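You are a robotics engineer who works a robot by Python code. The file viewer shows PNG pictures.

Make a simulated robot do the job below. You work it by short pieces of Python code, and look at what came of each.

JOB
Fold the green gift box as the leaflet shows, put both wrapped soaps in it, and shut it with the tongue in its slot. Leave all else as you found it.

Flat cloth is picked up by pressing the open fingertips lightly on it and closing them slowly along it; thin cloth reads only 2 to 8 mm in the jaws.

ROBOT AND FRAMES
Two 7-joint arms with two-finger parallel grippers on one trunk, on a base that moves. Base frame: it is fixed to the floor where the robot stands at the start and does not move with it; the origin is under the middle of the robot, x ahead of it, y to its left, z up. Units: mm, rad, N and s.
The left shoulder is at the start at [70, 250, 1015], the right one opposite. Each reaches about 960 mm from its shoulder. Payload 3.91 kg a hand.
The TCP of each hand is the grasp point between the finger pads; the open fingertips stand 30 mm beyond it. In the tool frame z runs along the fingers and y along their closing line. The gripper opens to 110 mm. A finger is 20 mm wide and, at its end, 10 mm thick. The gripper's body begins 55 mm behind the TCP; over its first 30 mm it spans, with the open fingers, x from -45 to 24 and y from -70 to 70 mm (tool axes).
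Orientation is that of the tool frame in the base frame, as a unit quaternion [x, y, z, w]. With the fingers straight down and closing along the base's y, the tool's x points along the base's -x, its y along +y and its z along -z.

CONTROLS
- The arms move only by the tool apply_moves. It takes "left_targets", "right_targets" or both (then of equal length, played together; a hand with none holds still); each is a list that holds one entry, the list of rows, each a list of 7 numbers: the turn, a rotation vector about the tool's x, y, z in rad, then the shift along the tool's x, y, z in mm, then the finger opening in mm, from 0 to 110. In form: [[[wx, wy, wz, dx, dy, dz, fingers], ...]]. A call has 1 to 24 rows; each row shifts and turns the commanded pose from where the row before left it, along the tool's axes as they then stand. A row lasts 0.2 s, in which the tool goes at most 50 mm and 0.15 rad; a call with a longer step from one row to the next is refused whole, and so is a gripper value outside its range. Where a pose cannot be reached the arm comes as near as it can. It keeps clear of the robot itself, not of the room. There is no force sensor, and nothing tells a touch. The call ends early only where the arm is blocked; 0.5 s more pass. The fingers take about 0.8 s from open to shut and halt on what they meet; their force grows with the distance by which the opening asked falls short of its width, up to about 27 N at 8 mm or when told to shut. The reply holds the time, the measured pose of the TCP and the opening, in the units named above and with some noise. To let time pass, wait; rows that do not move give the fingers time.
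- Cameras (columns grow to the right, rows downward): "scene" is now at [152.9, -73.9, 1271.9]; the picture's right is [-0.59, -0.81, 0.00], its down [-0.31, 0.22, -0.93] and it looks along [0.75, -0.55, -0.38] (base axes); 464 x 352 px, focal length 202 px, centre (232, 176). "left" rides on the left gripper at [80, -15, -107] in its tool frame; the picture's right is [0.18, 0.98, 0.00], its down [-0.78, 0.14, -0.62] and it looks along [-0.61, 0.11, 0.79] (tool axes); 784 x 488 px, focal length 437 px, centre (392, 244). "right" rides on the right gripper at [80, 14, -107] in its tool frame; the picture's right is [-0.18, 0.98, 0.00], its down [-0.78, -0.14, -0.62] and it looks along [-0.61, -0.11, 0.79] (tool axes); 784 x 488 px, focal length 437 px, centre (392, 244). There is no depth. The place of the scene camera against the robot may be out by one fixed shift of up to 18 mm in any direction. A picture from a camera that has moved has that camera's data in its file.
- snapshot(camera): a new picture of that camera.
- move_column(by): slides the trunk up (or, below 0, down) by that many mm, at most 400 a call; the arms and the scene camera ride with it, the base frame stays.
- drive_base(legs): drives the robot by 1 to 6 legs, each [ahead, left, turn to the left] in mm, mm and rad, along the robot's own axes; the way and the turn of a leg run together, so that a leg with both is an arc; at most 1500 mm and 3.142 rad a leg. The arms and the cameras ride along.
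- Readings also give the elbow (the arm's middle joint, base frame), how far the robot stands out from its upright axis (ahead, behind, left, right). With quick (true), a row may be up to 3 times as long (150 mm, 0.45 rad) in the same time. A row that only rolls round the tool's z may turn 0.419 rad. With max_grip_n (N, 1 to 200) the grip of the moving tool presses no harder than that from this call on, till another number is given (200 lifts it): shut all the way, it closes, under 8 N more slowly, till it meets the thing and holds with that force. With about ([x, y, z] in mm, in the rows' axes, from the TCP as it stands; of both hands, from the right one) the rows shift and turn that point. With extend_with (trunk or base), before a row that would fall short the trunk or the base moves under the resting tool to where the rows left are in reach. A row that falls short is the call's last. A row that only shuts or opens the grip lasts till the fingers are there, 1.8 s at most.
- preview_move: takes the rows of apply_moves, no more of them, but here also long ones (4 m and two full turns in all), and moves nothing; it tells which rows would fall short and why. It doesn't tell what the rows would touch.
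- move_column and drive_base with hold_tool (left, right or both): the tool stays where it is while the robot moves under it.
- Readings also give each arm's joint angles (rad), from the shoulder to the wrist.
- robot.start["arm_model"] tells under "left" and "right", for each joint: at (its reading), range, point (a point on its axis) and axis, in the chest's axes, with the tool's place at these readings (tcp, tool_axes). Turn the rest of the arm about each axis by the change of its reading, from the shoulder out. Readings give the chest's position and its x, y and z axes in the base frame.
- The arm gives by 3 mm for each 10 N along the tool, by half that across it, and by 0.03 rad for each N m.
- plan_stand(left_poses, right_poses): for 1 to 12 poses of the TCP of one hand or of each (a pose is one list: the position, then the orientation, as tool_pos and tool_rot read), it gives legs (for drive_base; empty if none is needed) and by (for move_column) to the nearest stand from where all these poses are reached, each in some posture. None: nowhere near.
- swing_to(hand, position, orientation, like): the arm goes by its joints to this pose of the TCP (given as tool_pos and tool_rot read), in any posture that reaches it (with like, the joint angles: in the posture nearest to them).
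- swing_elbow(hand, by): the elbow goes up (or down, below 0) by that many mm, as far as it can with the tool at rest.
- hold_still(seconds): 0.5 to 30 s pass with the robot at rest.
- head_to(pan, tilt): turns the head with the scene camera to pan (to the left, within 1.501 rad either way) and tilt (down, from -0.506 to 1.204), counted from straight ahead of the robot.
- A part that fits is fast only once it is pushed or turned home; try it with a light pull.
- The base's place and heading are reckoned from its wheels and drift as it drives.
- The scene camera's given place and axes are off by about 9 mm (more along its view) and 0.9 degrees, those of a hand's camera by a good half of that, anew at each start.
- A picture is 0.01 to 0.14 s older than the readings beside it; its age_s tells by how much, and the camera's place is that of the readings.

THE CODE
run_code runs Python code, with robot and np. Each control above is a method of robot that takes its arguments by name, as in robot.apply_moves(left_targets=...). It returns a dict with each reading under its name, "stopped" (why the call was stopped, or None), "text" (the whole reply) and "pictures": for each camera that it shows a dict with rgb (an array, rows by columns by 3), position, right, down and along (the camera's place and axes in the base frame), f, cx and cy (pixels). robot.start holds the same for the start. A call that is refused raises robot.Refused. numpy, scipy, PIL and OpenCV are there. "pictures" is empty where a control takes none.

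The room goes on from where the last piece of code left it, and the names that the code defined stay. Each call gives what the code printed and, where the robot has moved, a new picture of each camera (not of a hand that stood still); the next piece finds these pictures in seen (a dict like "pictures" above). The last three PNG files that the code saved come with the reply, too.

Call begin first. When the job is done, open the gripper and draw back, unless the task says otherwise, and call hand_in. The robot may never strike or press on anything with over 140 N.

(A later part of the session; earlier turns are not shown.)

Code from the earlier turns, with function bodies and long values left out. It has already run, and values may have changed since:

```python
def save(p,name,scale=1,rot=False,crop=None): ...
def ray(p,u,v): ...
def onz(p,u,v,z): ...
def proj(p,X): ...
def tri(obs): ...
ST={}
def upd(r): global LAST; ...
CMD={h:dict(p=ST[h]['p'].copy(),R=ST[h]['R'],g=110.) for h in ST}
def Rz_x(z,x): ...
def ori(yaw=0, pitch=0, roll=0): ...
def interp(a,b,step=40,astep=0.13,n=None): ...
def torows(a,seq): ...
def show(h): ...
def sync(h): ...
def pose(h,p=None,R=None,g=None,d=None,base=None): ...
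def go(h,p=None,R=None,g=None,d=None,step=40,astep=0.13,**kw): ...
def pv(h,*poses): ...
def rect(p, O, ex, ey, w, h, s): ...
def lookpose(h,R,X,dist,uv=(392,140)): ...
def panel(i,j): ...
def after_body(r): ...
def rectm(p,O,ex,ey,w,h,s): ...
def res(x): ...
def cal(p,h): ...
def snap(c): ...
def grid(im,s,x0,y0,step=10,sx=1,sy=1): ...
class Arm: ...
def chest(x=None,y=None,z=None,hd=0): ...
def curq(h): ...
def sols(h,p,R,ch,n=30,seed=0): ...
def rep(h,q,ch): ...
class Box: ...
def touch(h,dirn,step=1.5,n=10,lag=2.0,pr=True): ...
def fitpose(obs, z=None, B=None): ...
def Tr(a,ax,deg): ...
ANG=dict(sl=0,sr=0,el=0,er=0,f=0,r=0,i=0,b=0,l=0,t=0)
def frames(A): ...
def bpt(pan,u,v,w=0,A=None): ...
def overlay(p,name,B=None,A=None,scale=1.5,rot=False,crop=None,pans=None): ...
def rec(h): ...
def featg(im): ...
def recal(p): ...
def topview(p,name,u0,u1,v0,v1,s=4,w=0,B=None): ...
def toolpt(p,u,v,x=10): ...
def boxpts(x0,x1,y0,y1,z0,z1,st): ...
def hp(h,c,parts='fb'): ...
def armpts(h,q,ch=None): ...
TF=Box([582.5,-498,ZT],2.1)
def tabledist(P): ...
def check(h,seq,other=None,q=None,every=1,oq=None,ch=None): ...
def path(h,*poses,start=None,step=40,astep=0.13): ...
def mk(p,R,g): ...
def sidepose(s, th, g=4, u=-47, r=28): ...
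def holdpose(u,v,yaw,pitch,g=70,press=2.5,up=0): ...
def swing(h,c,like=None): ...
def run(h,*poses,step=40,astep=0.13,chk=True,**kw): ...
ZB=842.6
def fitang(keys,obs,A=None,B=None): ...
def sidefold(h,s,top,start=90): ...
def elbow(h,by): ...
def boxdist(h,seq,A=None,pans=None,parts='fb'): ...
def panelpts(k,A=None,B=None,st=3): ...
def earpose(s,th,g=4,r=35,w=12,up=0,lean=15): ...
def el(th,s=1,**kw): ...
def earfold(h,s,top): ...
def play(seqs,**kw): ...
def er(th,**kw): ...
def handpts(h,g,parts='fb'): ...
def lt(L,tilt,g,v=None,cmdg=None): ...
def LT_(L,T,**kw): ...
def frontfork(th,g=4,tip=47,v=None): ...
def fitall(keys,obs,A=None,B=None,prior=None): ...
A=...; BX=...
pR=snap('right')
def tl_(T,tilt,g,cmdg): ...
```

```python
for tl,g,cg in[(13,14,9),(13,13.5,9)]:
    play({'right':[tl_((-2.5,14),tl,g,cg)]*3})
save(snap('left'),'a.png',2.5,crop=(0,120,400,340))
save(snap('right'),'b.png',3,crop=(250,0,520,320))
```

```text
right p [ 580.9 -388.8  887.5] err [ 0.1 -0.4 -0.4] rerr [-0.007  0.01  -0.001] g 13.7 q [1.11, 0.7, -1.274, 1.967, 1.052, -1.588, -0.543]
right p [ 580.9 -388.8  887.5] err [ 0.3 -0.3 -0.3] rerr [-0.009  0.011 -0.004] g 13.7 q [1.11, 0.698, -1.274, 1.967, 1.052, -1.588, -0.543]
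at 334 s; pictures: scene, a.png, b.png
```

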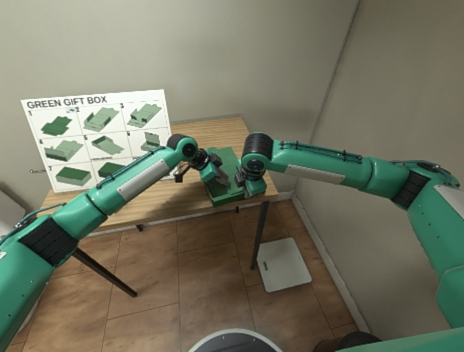

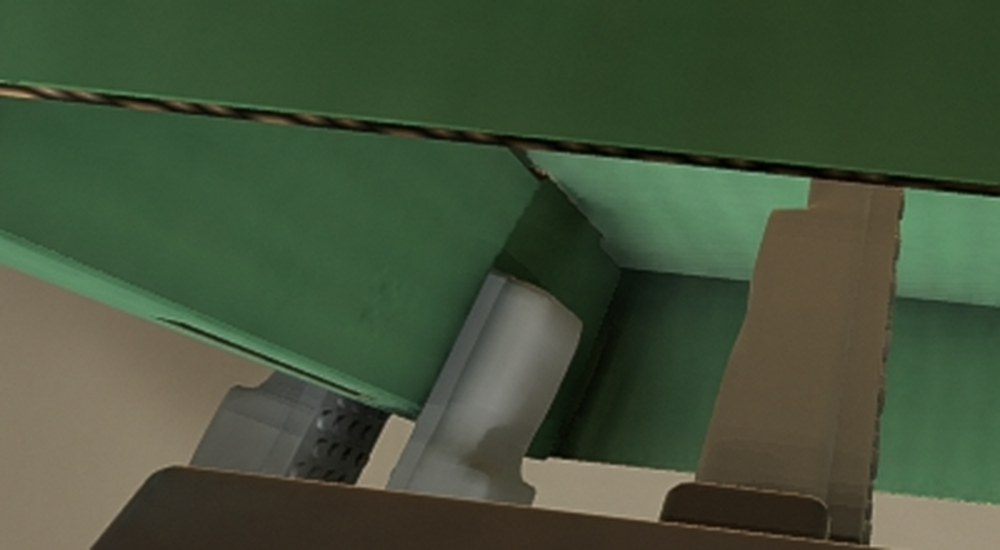

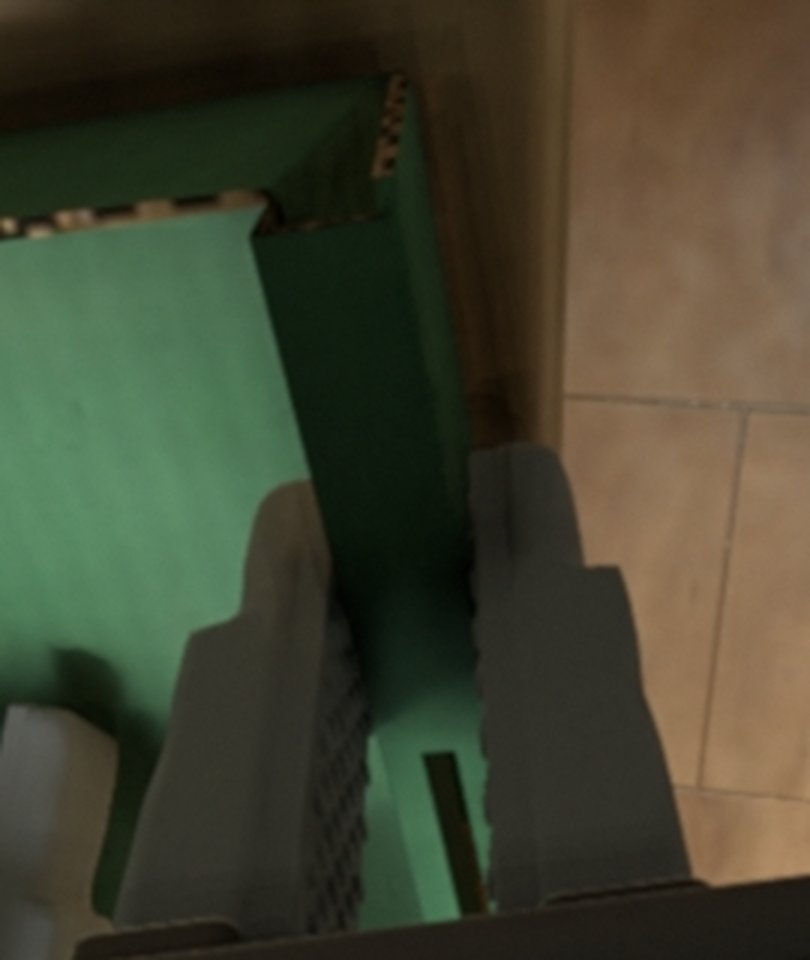

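```python
for tl,T in[(10,(-2.1,14)),(7,(-1.7,13.8)),(4,(-1.3,13.6)),(1,(-0.9,13.4)),(-1,(-0.6,13.3))]:
    play({'right':[tl_(T,tl,13.5,9)]*2})
save(snap('left'),'a.png',2.5,crop=(0,120,400,340))
pR=snap('right');overlay(pR,'b.png',A=dict(A,f=90,r=90,i=90))
```

```text
right p [ 581.7 -389.2  889.1] err [-0.9 -1.1  1.3] rerr [-0.009  0.005 -0.001] g 13.1 q [1.119, 0.684, -1.269, 1.934, 1.098, -1.611, -0.562]
right p [ 585.2 -387.9  888.5] err [ 0.6 -0.2  1. ] rerr [-0.007  0.004 -0.001] g 13.0 q [1.126, 0.668, -1.265, 1.899, 1.141, -1.635, -0.579]
right p [ 586.3 -387.1  890.1] err [-0.3  0.3  3. ] rerr [-0.006 -0.005 -0.003] g 13.0 q [1.134, 0.654, -1.264, 1.866, 1.182, -1.658, -0.597]
right p [ 589.8 -387.2  887.9] err [ 1.3 -0.2  1.3] rerr [-0.005 -0.004 -0.001] g 13.0 q [1.141, 0.635, -1.26, 1.824, 1.225, -1.686, -0.616]
right p [ 590.3 -386.4  888.2] err [0.4 0.4 1.9] rerr [-0.002 -0.005 -0.003] g 13.0 q [1.145, 0.625, -1.258, 1.796, 1.251, -1.703, -0.627]
at 337 s; pictures: scene, right, a.png, b.png
```

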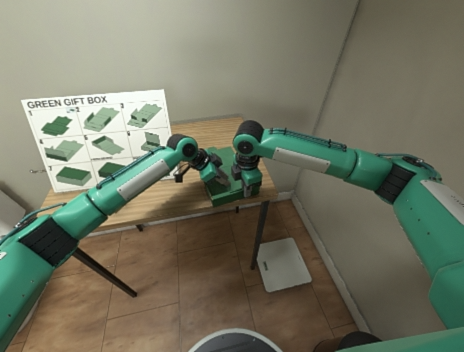

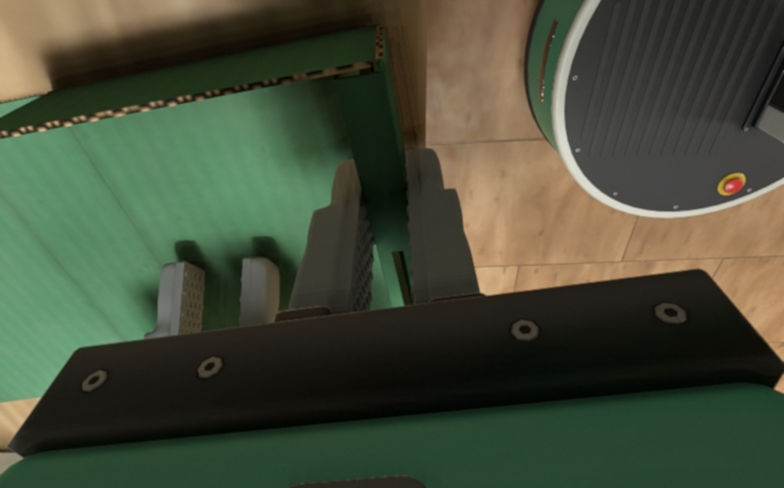

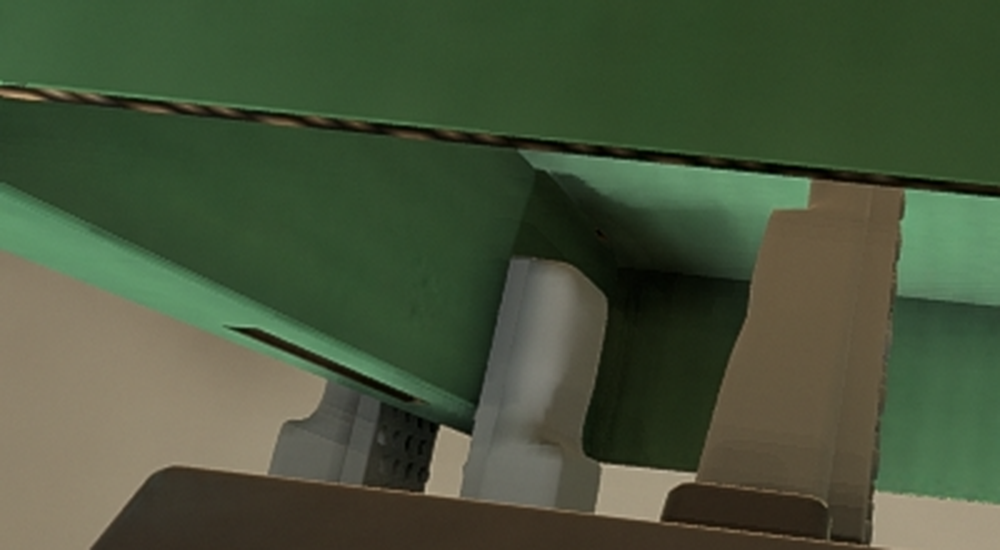

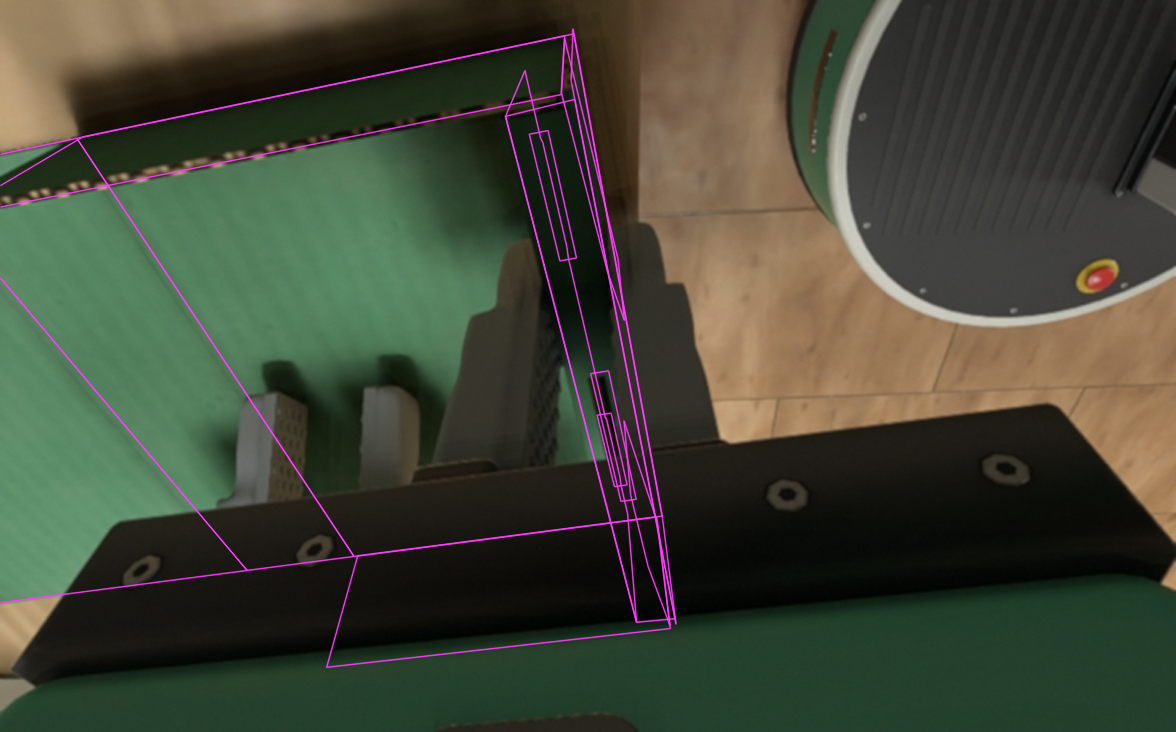

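```python
c=dict(CMD['right']);c['p']=c['p']+[0,0,1.5]
play({'right':[pose('right',base=c,g=18)]*3})
save(snap('left'),'a.png',2.5,crop=(0,120,400,340))
play({'right':[pose('right',base=c,g=26)]*3+[pose('right',base=c,g=36)]*3})
upd(robot.hold_still(seconds=2))
save(snap('left'),'b.png',2.5,crop=(0,120,400,340))
pR=snap('right');overlay(pR,'c.png',A=dict(A,f=90,r=90,i=90))
```

```text
right p [ 590.7 -385.9  888.6] err [0.8 0.9 0.8] rerr [-0.004 -0.001 -0.003] g 18.0 q [1.147, 0.623, -1.258, 1.796, 1.255, -1.707, -0.627]
right p [ 589.9 -385.3  888.9] err [0.  1.5 1.1] rerr [-0.003  0.001 -0.003] g 35.9 q [1.145, 0.625, -1.257, 1.796, 1.257, -1.707, -0.627]
at 342 s; pictures: scene, right, a.png, b.png, c.png
```

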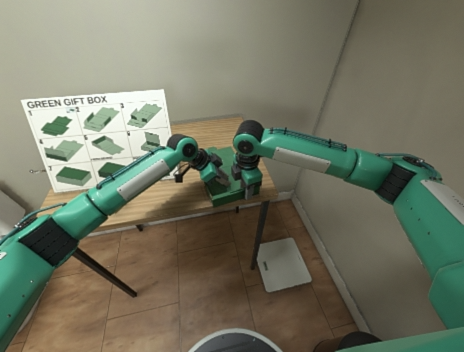

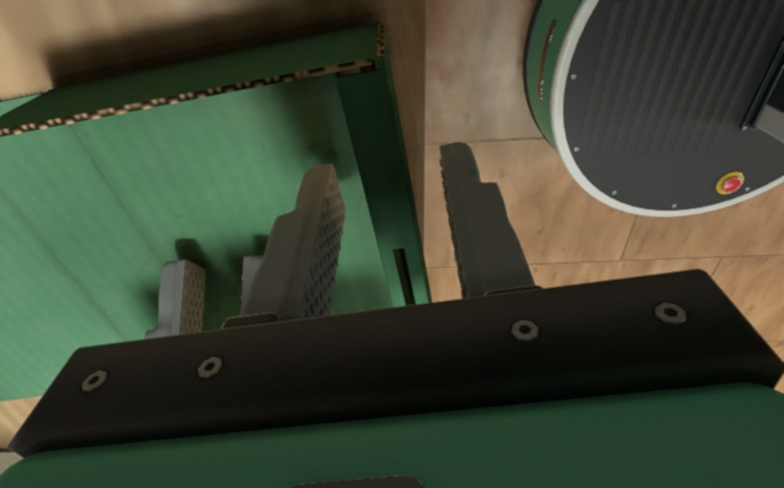

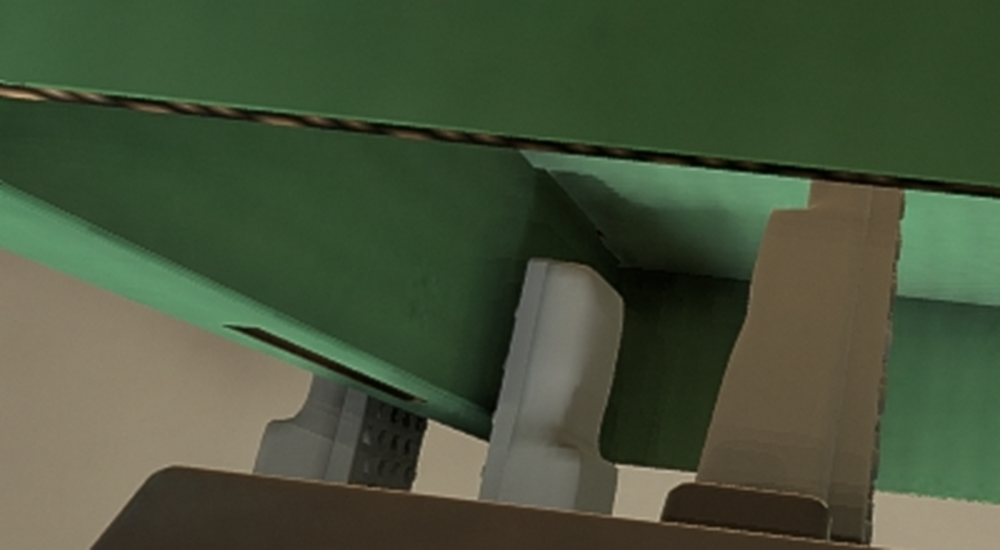

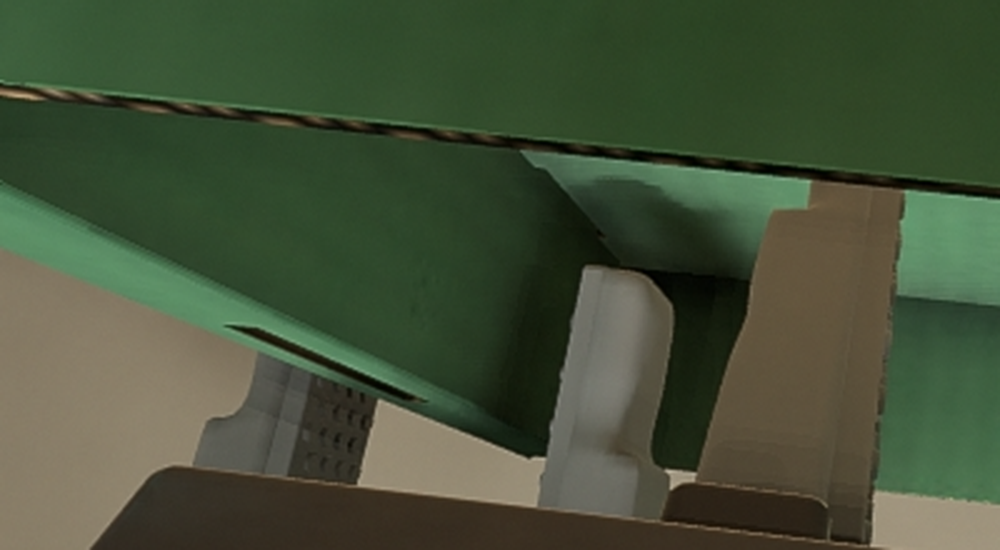

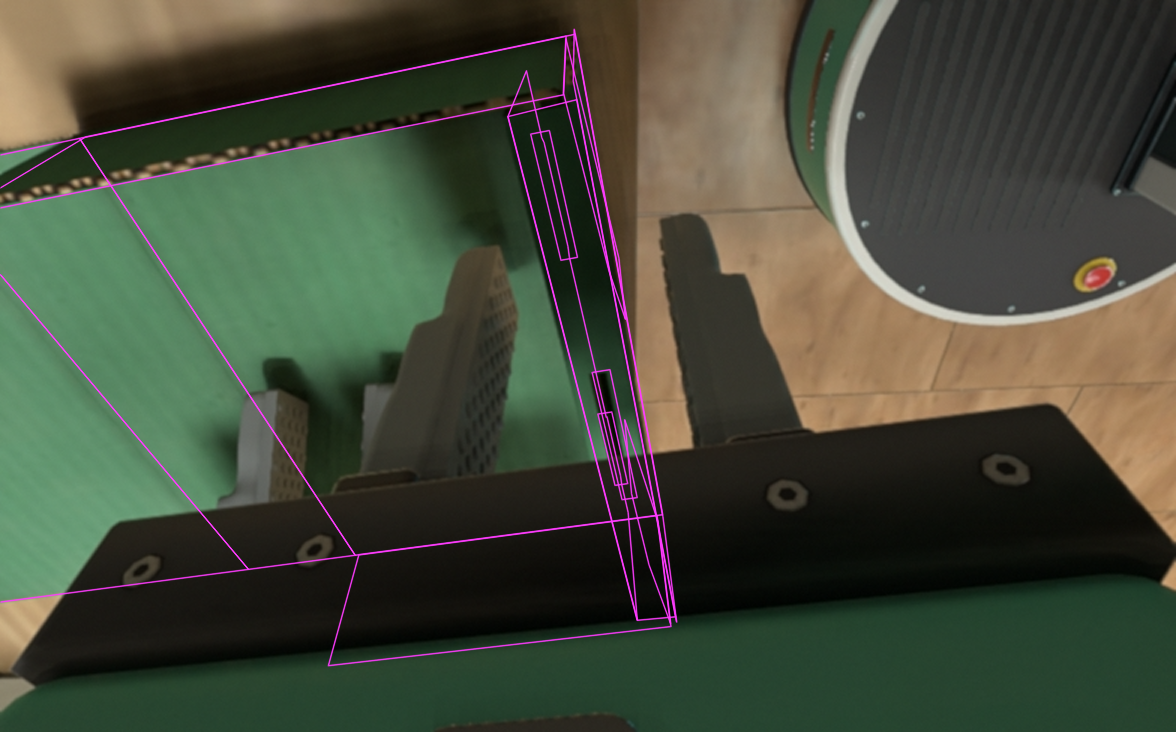

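```python
ANG.update(f=90,r=90,i=90,el=90,er=90,sr=90,sl=87)
run('right',pose('right',d=[0,0,60]),pose('right',d=[-20,-120,130]),step=20)
run('left',pose('left',d=[0,0,60]),step=15)
R_=ori(BX.yaw-170,20)
tp=lookpose('left',R_,BX.P(15,0,20),240,(392,150));print(BX.L(tp))
run('left',mk(BX.P(60,20,130),ori(BX.yaw-130,20),40),mk(tp,R_,110))
pL=rec('left');overlay(pL,'a.png');save(pL,'b.png',3,crop=(200,30,600,280))
```

```text
right: ikerr 0.0 margin 0.14 other 28 leaflet 219 table 35 rwall 117 bwall 436 end q=[ 1.27  0.9  -1.1   1.92  1.49 -1.87 -0.76] m=0.14 elbow=[ 361. -793. 1106.] wrist=[ 573. -506. 1208.]
right p [ 570.8 -505.  1018.9] err [0.9 1.8 1.1] rerr [-0.001 -0.001 -0.003] g 35.9 q [1.328, 0.909, -1.157, 1.929, 1.515, -1.84, -0.744]
left: ikerr 0.1 margin 0.63 other 153 leaflet 81 table 11 rwall 615 bwall 368 end q=[ 1.13  0.23 -1.15  1.4   1.39 -1.23 -0.53] m=0.63 elbow=[ 445.   85. 1014.] wrist=[ 655. -212. 1082.]
left p [ 663.8 -321.7  929.3] err [1.2 1.6 1.1] rerr [ 0.001 -0.002 -0.003] g 23.6 q [1.129, 0.237, -1.14, 1.421, 1.388, -1.237, -0.524]
[ 75.939  14.691 118.176]
left: ikerr 0.0 margin 0.23 other 84 leaflet 101 table 64 rwall 570 bwall 315 end q=[ 1.37 -0.02 -1.29  1.    1.59 -1.78 -1.78] m=0.23 elbow=[ 480.  -15. 1100.] wrist=[ 710. -304. 1139.]
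left p [ 648.8 -326.5  960.5] err [-0.3 -0.2 -0.3] rerr [-0.004 -0.001 -0.009] g 109.7 q [1.36, -0.007, -1.272, 1.035, 1.578, -1.785, -1.772]
at 349 s; pictures: scene, right, left, a.png, b.png
```

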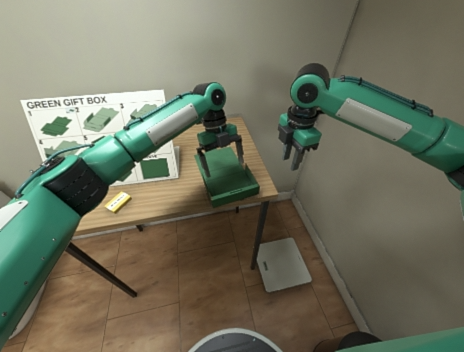

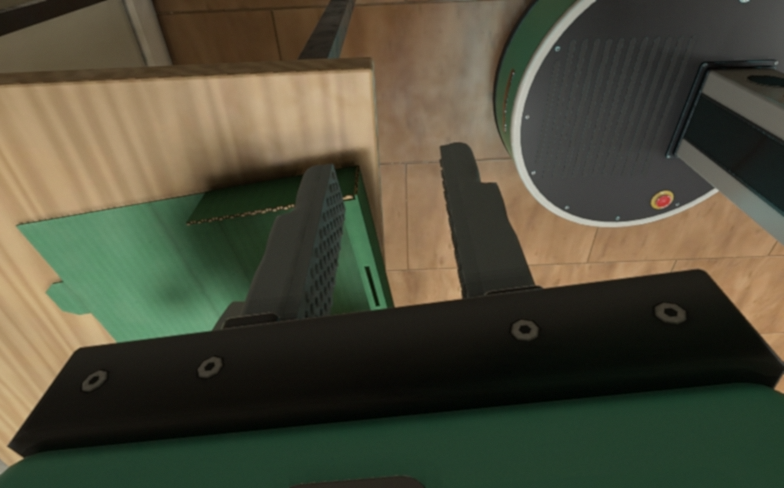

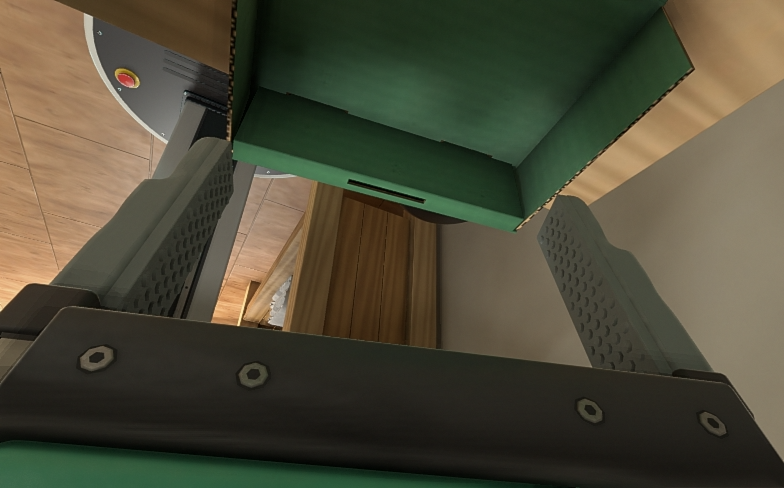

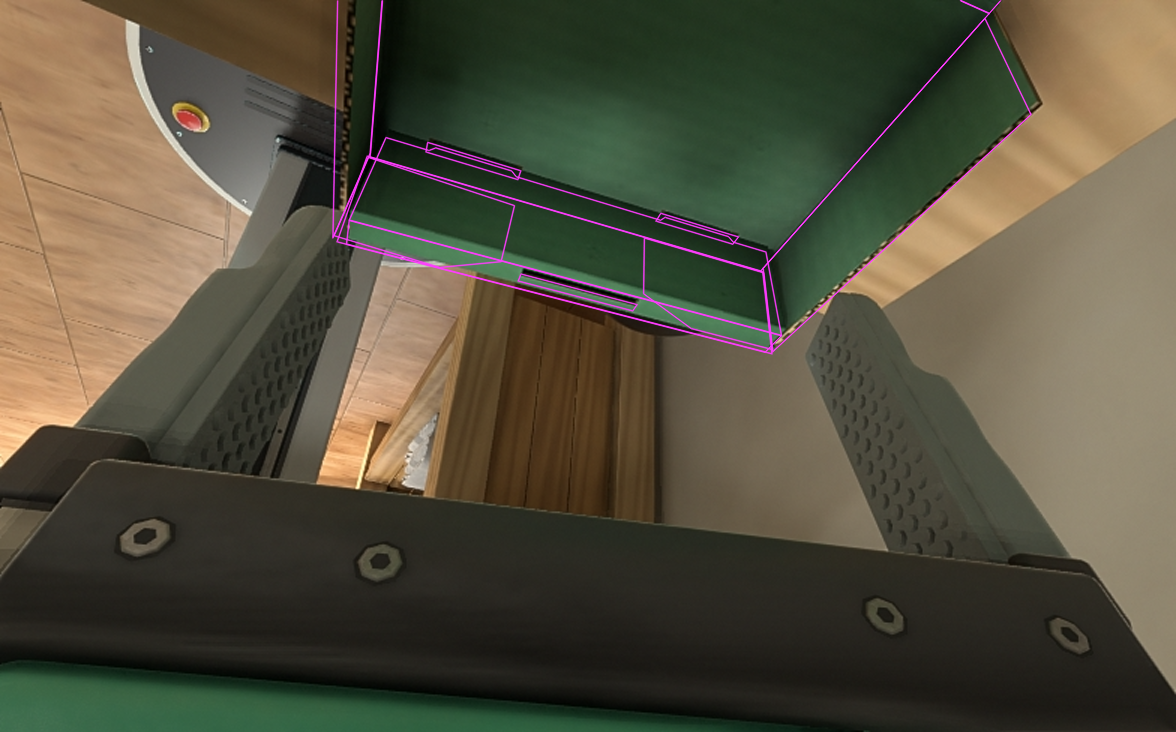

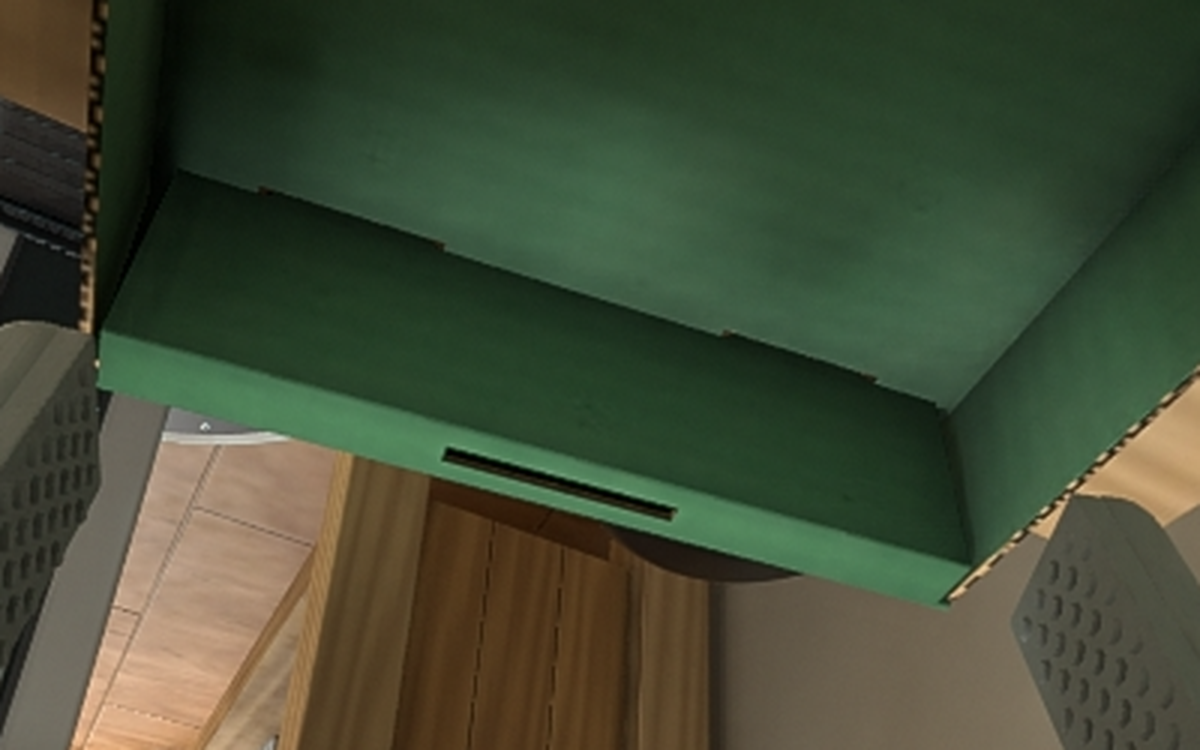

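```python
BX,A=fitall(['sr','sl'],[(pL,(348.3,179.7),'r',(-50,21.5,0)),(pL,(425.7,199.5),'r',(-50,-21.5,0)),(pL,(693,69),'sr',(117,-123.5,-0.7)),(pL,(286.5,92),'floor',(13.7,62,0)),(pL,(492,156),'floor',(13.7,-62,0)),(pL,(664,8),'floor',(117,-81,0))])
def wallgrip(B,g,v=25,up=0,w=20): return mk(B.P(6,v,w+31+up),B.R*Rz_x([0,0,-1],[0,1,0]),g)
B1=Box([672,-262,ZB],-87.9)
s=path('left',wallgrip(BX,40,up=50),wallgrip(BX,40),wallgrip(B1,13));qL=check('left',s);boxdist('left',s[:-12])
def tonguepose(B,th,g=0,phi=75,r0=15,cam=-1,lid=0,out=0):
    t=np.radians(th);f=np.radians(phi);rad=np.array([np.cos(t),0,np.sin(t)])
    z=-rad*np.sin(f)+np.array([0,1,0])*np.cos(f)
    return mk(B.P(np.array([275,0,-0.75])+rad*r0-z*(30+out)),B.R*Rz_x(z,[0,cam,0]),g)
for phi in(90,70):
  for cam in(-1,1):
    c=tonguepose(B1,0,phi=phi,cam=cam);print(phi,cam)
    for q in sols('right',c['p'],c['R'],chest(),n=14)[:3]:
        print('  ',rep('right',q,chest()),end=' -> ');check('right',[tonguepose(B1,t,phi=phi,cam=cam) for t in range(0,141,10)],other=wallgrip(B1,13),oq=qL,q=q,every=2)
print(curq('right'))
```

```text
pose [ 580.  -354.3   10.2] {'sr': 92.3, 'sl': 87.0} [ 0.6 -0.9  1.1  0.3 -0.6  1.3 -0.7 -0.9  1.9 -0.3 -1.4 -0.9]
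left: ikerr 0.1 margin 0.25 other 67 leaflet 65 table 22 rwall 571 bwall 289 end q=[ 1.38  0.1  -1.5   1.12  1.38 -1.54 -2.11] m=0.47 elbow=[ 479.   33. 1101.] wrist=[ 697. -267. 1084.]
left {'floor': 20, 'f': 0, 'r': 0, 'i': 1, 'b': 79, 'l': 121, 't': 198, 'sl': 37, 'el': 1, 'sr': 78, 'er': 44}
90 -1
   q=[ 1.07  0.76 -1.62  0.74  0.03  1.6   2.61] m=0.39 elbow=[ 371. -752. 1029.] wrist=[ 691. -772.  842.] -> right: ikerr 179.1 margin 0.00 other 2 leaflet 165 table 10 rwall 110 bwall 366 end q=[ 2.6  -0.4  -2.57  1.91 -0.08  0.52  3.  ] m=0.00 elbow=[ 298. -326. 1477.] wrist=[ 460. -185. 1176.]
   q=[ 0.69  0.56 -0.34  0.74  2.18 -1.78 -0.18] m=0.23 elbow=[ 337. -696.  921.] wrist=[ 691. -772.  842.] -> right: ikerr 0.1 margin 0.00 other 2 leaflet 165 table 10 rwall 131 bwall 366 end q=[ 1.37  0.45 -1.74  1.38  0.92 -2.01  0.91] m=0.00 elbow=[ 464. -643. 1098.] wrist=[ 676. -357.  993.]
   q=[ 1.3   0.7  -2.25  0.74 -2.64 -1.65 -0.72] m=0.22 elbow=[ 406. -735. 1077.] wrist=[ 691. -772.  842.] -> right: ikerr 187.9 margin 0.00 other 2 leaflet 165 table 10 rwall 131 bwall 366 end q=[ 2.51 -0.4  -2.57  1.76 -2.86 -1.04  0.21] m=0.00 elbow=[ 325. -325. 1457.] wrist=[ 496. -155. 1176.]
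90 1
   q=[ 1.12  0.76 -1.75  0.74  0.12  1.6  -0.57] m=0.40 elbow=[ 378. -751. 1039.] wrist=[ 691. -772.  842.] -> right: ikerr 0.1 margin 0.00 other 1 leaflet 165 table 10 rwall 115 bwall 314 end q=[ 1.82  0.16 -2.57  1.38 -1.53  1.48  1.08] m=0.00 elbow=[ 489. -540. 1256.] wrist=[ 675. -357.  993.]
   q=[ 0.88  0.73 -1.09  0.74 -0.36  1.63 -0.38] m=0.38 elbow=[ 349. -745.  984.] wrist=[ 691. -772.  842.] -> right: ikerr 0.0 margin 0.16 other 1 leaflet 165 table 10 rwall 108 bwall 314 end q=[ 1.55  0.39 -2.03  1.38 -1.97  1.85  1.01] m=0.16 elbow=[ 479. -625. 1157.] wrist=[ 675. -357.  993.]
   q=[ 0.76  0.66 -0.72  0.74 -0.64  1.68 -0.27] m=0.32 elbow=[ 339. -727.  951.] wrist=[ 691. -772.  842.] -> right: ikerr 0.1 margin 0.00 other 1 leaflet 165 table 10 rwall 119 bwall 314 end q=[ 1.37  0.45 -1.74  1.38 -2.22  2.01  0.91] m=0.00 elbow=[ 464. -643. 1098.] wrist=[ 675. -357.  993.]
70 -1
   q=[ 0.38  0.49  0.03  1.15  2.01 -1.45  0.01] m=0.56 elbow=[ 253. -682.  855.] wrist=[ 615. -761.  842.] -> right: ikerr 2.0 margin 0.00 other 10 leaflet 209 table 1 rwall 144 bwall 415 end q=[ 1.    0.55 -1.28  1.66  0.26 -2.01  0.65] m=0.00 elbow=[ 403. -683.  991.] wrist=[ 601. -370.  984.]
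   q=[ 0.98  0.98 -1.55  1.15  0.19  1.12  2.51] m=0.50 elbow=[ 307. -812. 1042.] wrist=[ 615. -761.  842.] -> right: ikerr 168.1 margin 0.00 other 10 leaflet 209 table 1 rwall 73 bwall 415 end q=[ 2.71 -0.4  -2.57  2.09  0.2   0.16  3.  ] m=0.00 elbow=[ 263. -326. 1498.] wrist=[ 418. -222. 1179.]
   q=[ 1.32  0.92 -2.16  1.15 -2.54 -1.21 -0.86] m=0.32 elbow=[ 352. -799. 1100.] wrist=[ 615. -761.  842.] -> right: ikerr 171.1 margin 0.00 other 10 leaflet 209 table 1 rwall 95 bwall 415 end q=[ 2.69 -0.4  -2.57  2.02 -2.86 -0.4   0.07] m=0.00 elbow=[ 271. -326. 1494.] wrist=[ 436. -206. 1185.]
70 1
   q=[ 0.57  0.87 -0.78  1.15 -0.37  1.15 -0.32] m=0.86 elbow=[ 264. -790.  957.] wrist=[ 615. -761.  842.] -> right: ikerr 0.0 margin 0.15 other 15 leaflet 210 table 1 rwall 75 bwall 368 end q=[ 1.39  0.56 -1.82  1.66 -2.46  1.86  0.99] m=0.15 elbow=[ 447. -684. 1107.] wrist=[ 601. -370.  984.]
   q=[ 0.39  0.61 -0.18  1.15 -0.92  1.34 -0.06] m=0.67 elbow=[ 248. -720.  878.] wrist=[ 615. -761.  842.] -> right: ikerr 0.2 margin 0.00 other 15 leaflet 210 table 1 rwall 113 bwall 368 end q=[ 1.06  0.57 -1.36  1.66 -2.82  2.01  0.7 ] m=0.00 elbow=[ 410. -687. 1008.] wrist=[ 601. -370.  984.]
   q=[ 1.23  0.95 -2.    1.15  0.49  1.17 -0.8 ] m=0.57 elbow=[ 338. -805. 1084.] wrist=[ 615. -761.  842.] -> right: ikerr 0.1 margin 0.00 other 15 leaflet 210 table 1 rwall 87 bwall 368 end q=[ 1.86  0.24 -2.57  1.66 -1.93  1.39  1.32] m=0.00 elbow=[ 481. -572. 1271.] wrist=[ 601. -370.  985.]
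[ 1.326  0.909 -1.157  1.932  1.513 -1.838 -0.74 ]
at 349 s; pictures: none, as the robot has not moved
```

```python
B1=Box([669,-360,ZB],-87.9)
print(TF.L(B1.P(118.5,-81,0)),TF.L(B1.P(0,81,0)))
s=path('left',wallgrip(BX,40,up=50),wallgrip(BX,40),wallgrip(B1,13));qL=check('left',s,other=mk([480,-620,1050],ori(60,20),30))
def alongpose(B,c,th,r,vt,g):
    # fingers along +v; hinge c=(u,w); panel direction th (deg from +u toward +w); finger centre at radius r; tips at v=vt
    t=np.radians(th);rad=np.array([np.cos(t),0,np.sin(t)])
    return mk(B.P(np.array([c[0],vt-31,c[1]])+rad*r),B.R*Rz_x([0,1,0],rad),g)
c=alongpose(B1,(275,-0.75),0,22,-3,0)
for q in sols('right',c['p'],c['R'],chest(),n=20)[:7]:
    print('  ',rep('right',q,chest()),end=' -> ');check('right',[alongpose(B1,(275,-0.75),t,22,-3,0) for t in range(0,141,10)],other=wallgrip(B1,13),oq=qL,q=q,every=2)
```

```text
[10.499 16.238  1.5  ] [172.499 134.738   1.5  ]
left: ikerr 0.1 margin 0.25 other 98 leaflet 105 table 22 rwall 526 bwall 295 end q=[ 1.39 -0.15 -1.5   0.87  1.37 -1.53 -2.12] m=0.25 elbow=[ 475.  -67. 1104.] wrist=[ 694. -365. 1084.]
   q=[ 0.87  1.19 -1.65  1.78 -1.04 -0.93  0.82] m=0.73 elbow=[ 235. -858. 1067.] wrist=[ 456. -665.  842.] -> right: ikerr 0.0 margin 0.63 other 165 leaflet 409 table 55 rwall 54 bwall 438 end q=[ 1.13  1.14 -1.94  1.86 -0.93 -1.06 -1.67] m=0.63 elbow=[ 271. -848. 1089.] wrist=[ 455. -626.  856.]
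   q=[-0.11  0.55 -0.01  1.78 -0.46 -0.12 -0.57] m=0.73 elbow=[  88. -707.  834.] wrist=[ 456. -665.  842.] -> right: ikerr 0.0 margin 0.65 other 165 leaflet 409 table 55 rwall 93 bwall 438 end q=[ 0.14  0.99 -0.65  1.86 -1.02 -0.63 -2.05] m=0.66 elbow=[ 156. -824.  951.] wrist=[ 455. -626.  856.]
   q=[-0.11  0.49  0.04  1.78  0.02 -0.11 -1.09] m=0.73 elbow=[  87. -688.  823.] wrist=[ 456. -665.  842.] -> right: ikerr 0.0 margin 0.65 other 165 leaflet 409 table 55 rwall 131 bwall 438 end q=[-0.01  0.83 -0.38  1.86 -0.98 -0.46 -2.26] m=0.66 elbow=[ 124. -787.  900.] wrist=[ 455. -626.  856.]
   q=[-0.09  0.37  0.15  1.78  0.82 -0.17 -2.  ] m=0.73 elbow=[  88. -644.  803.] wrist=[ 456. -665.  842.] -> right: ikerr 0.1 margin 0.00 other 165 leaflet 409 table 55 rwall 194 bwall 438 end q=[-0.09  0.53 -0.07  1.86 -0.5  -0.22 -3.  ] m=0.00 elbow=[  92. -700.  830.] wrist=[ 455. -626.  856.]
   q=[-0.1   0.44  0.09  1.78  0.46 -0.12 -1.58] m=0.73 elbow=[  87. -669.  814.] wrist=[ 456. -665.  842.] -> right: ikerr 0.1 margin 0.32 other 165 leaflet 409 table 55 rwall 191 bwall 438 end q=[-0.08  0.62 -0.15  1.86 -0.74 -0.28 -2.68] m=0.32 elbow=[  99. -729.  848.] wrist=[ 455. -626.  856.]
   q=[-0.06  0.24  0.26  1.78 -2.07  0.29  0.77] m=0.64 elbow=[  96. -595.  787.] wrist=[ 456. -665.  842.] -> right: ikerr 0.1 margin 0.00 other 165 leaflet 409 table 55 rwall 194 bwall 438 end q=[-0.09  0.36  0.08  1.86 -2.86  0.2  -0.78] m=0.00 elbow=[  88. -639.  801.] wrist=[ 455. -626.  856.]
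   q=[ 1.37 -0.29  2.3   1.78  0.34 -1.7   2.44] m=0.11 elbow=[ 474. -387. 1086.] wrist=[ 456. -665.  842.] -> right: ikerr 0.1 margin 0.00 other 42 leaflet 310 table 55 rwall 194 bwall 438 end q=[ 1.4  -0.4   2.3   1.86  0.39 -1.67  0.01] m=0.00 elbow=[ 462. -345. 1097.] wrist=[ 455. -626.  856.]
at 349 s; pictures: none, as the robot has not moved
```

```python
run('right',mk([500,-640,1060],ori(90,10),30))
run('left',mk(BX.P(30,15,125),ori(BX.yaw-130,10),44),wallgrip(BX,44,v=15,up=45))
pL=snap('left');overlay(pL,'a.png')
run('left',wallgrip(BX,44,v=15),step=12,chk=False)
pL=snap('left');overlay(pL,'b.png')
```

```text
right: ikerr 0.0 margin 0.20 other 128 leaflet 406 table 159 rwall 34 bwall 481 end q=[ 1.25  1.36 -1.01  2.02  1.76 -1.71 -0.87] m=0.29 elbow=[ 208. -882. 1153.] wrist=[ 500. -673. 1247.]
right p [ 498.8 -639.3 1061.1] err [-1.2  0.7  1.1] rerr [-0.    -0.001 -0.002] g 29.7 q [1.332, 1.365, -1.072, 2.037, 1.777, -1.712, -0.85]
left: ikerr 0.0 margin 0.26 other 210 leaflet 108 table 66 rwall 568 bwall 330 end q=[ 1.34  0.05 -1.39  1.45  1.32 -1.71 -0.06] m=0.30 elbow=[ 477.   13. 1083.] wrist=[ 583. -338. 1129.]
left p [ 582.1 -339.3  939.3] err [-1.2 -0.8  0.7] rerr [-0.003 -0.    -0.006] g 43.7 q [1.346, 0.066, -1.381, 1.475, 1.325, -1.714, -0.058]
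left p [ 582.6 -338.1  893.7] err [-0.7  0.4  0.1] rerr [-0.003 -0.    -0.006] g 43.7 q [1.279, 0.065, -1.426, 1.449, 1.264, -1.651, -0.077]
at 356 s; pictures: scene, right, left, a.png, b.png
```

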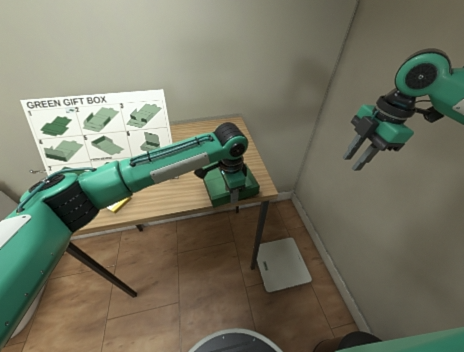

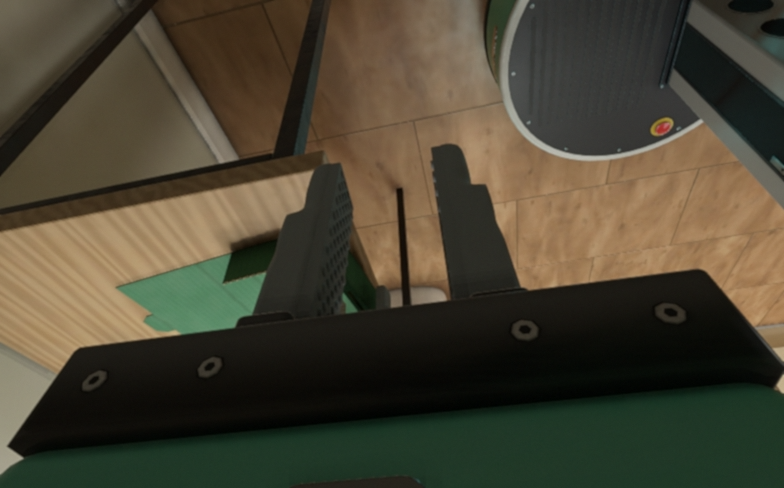

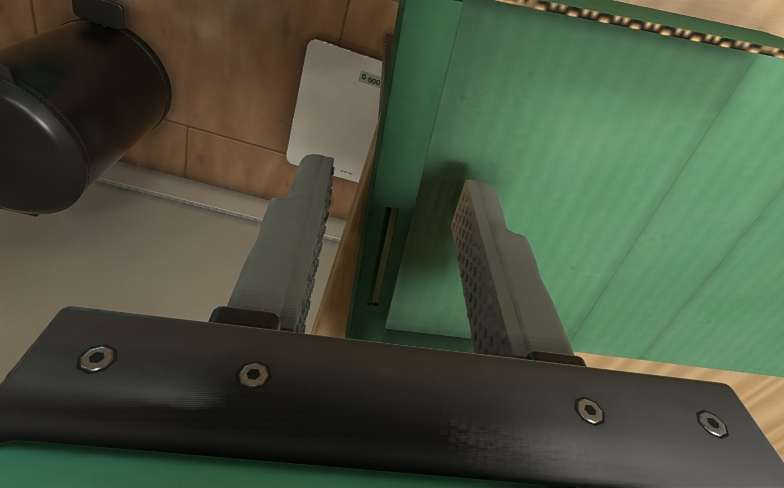

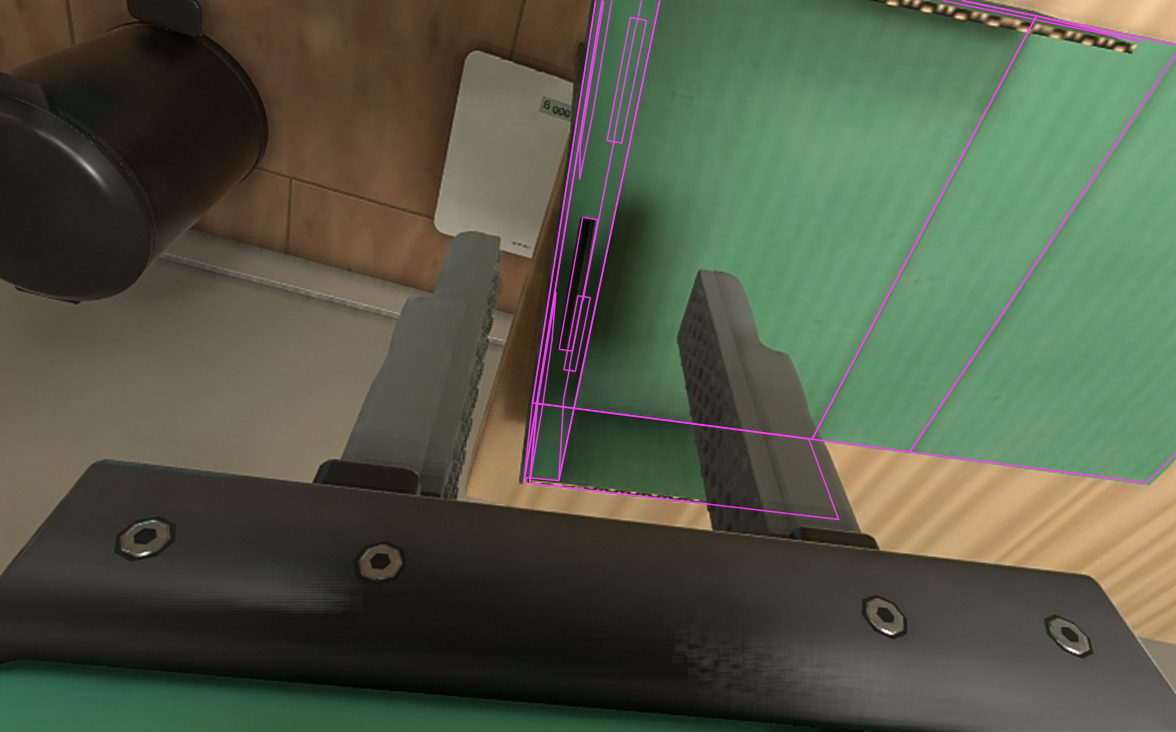

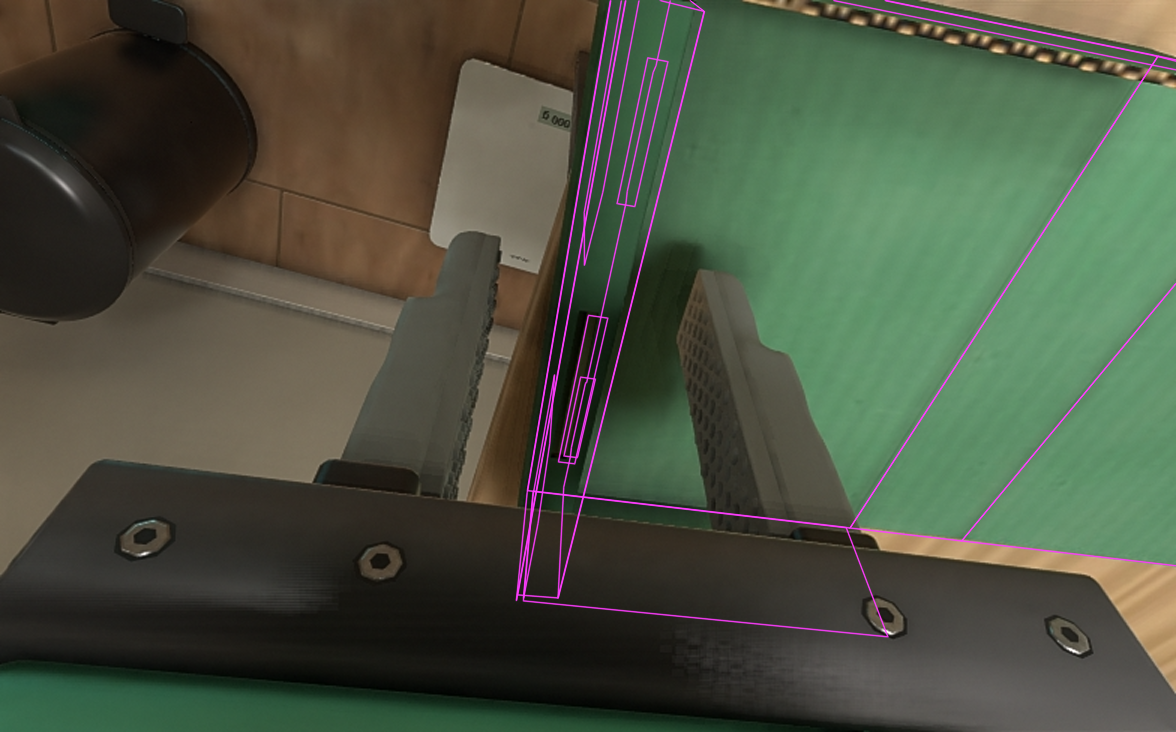

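```python
play({'left':[wallgrip(BX,20,v=15)]*2+[wallgrip(BX,9,v=15)]*3})
run('left',wallgrip(BX,9,v=15,up=4),chk=False)
Bm=Box((BX.o+B1.o)/2+[15,10,0],-40)
run('left',wallgrip(Bm,9,v=15,up=4),step=10,astep=0.07)
save(snap('scene'),'a.png',2.5)
run('left',wallgrip(B1,9,v=15,up=4),step=10,astep=0.07)
run('left',wallgrip(B1,9,v=15,up=-0.5),step=2,chk=False)
BX=B1
overlay(snap('left'),'b.png')
```

```text
left p [ 582.1 -336.7  894.1] err [-1.2  1.8  0.5] rerr [ 0.002 -0.004 -0.006] g 13.0 q [1.279, 0.066, -1.428, 1.45, 1.26, -1.651, -0.075]
left p [ 582.6 -337.4  898.3] err [-0.7  1.1  0.7] rerr [ 0.002 -0.004 -0.006] g 13.0 q [1.283, 0.066, -1.422, 1.456, 1.264, -1.656, -0.072]
left: ikerr 0.1 margin 0.36 other 214 leaflet 122 table 26 rwall 553 bwall 373 end q=[ 1.36 -0.01 -1.47  1.16  1.33 -1.57 -1.14] m=0.39 elbow=[ 479.  -13. 1091.] wrist=[ 654. -339. 1088.]
left p [ 653.1 -339.3  896.9] err [-0.7  0.2 -0.7] rerr [-0.006  0.004 -0.01 ] g 13.0 q [1.353, 0.0, -1.464, 1.178, 1.332, -1.578, -1.138]
left: ikerr 0.0 margin 0.28 other 223 leaflet 121 table 26 rwall 527 bwall 305 end q=[ 1.39 -0.12 -1.51  0.93  1.37 -1.53 -2.07] m=0.28 elbow=[ 477.  -59. 1105.] wrist=[ 684. -365. 1088.]
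left p [ 683.1 -365.2  896.5] err [-1.1  0.2 -1.1] rerr [ 0.    -0.006 -0.003] g 13.0 q [1.393, -0.11, -1.503, 0.967, 1.368, -1.536, -2.058]
left p [ 683.  -365.3  894.8] err [-1.2  0.1  1.7] rerr [ 0.002  0.    -0.005] g 13.0 q [1.388, -0.115, -1.501, 0.956, 1.368, -1.536, -2.068]
at 364 s; pictures: scene, left, a.png, b.png
```

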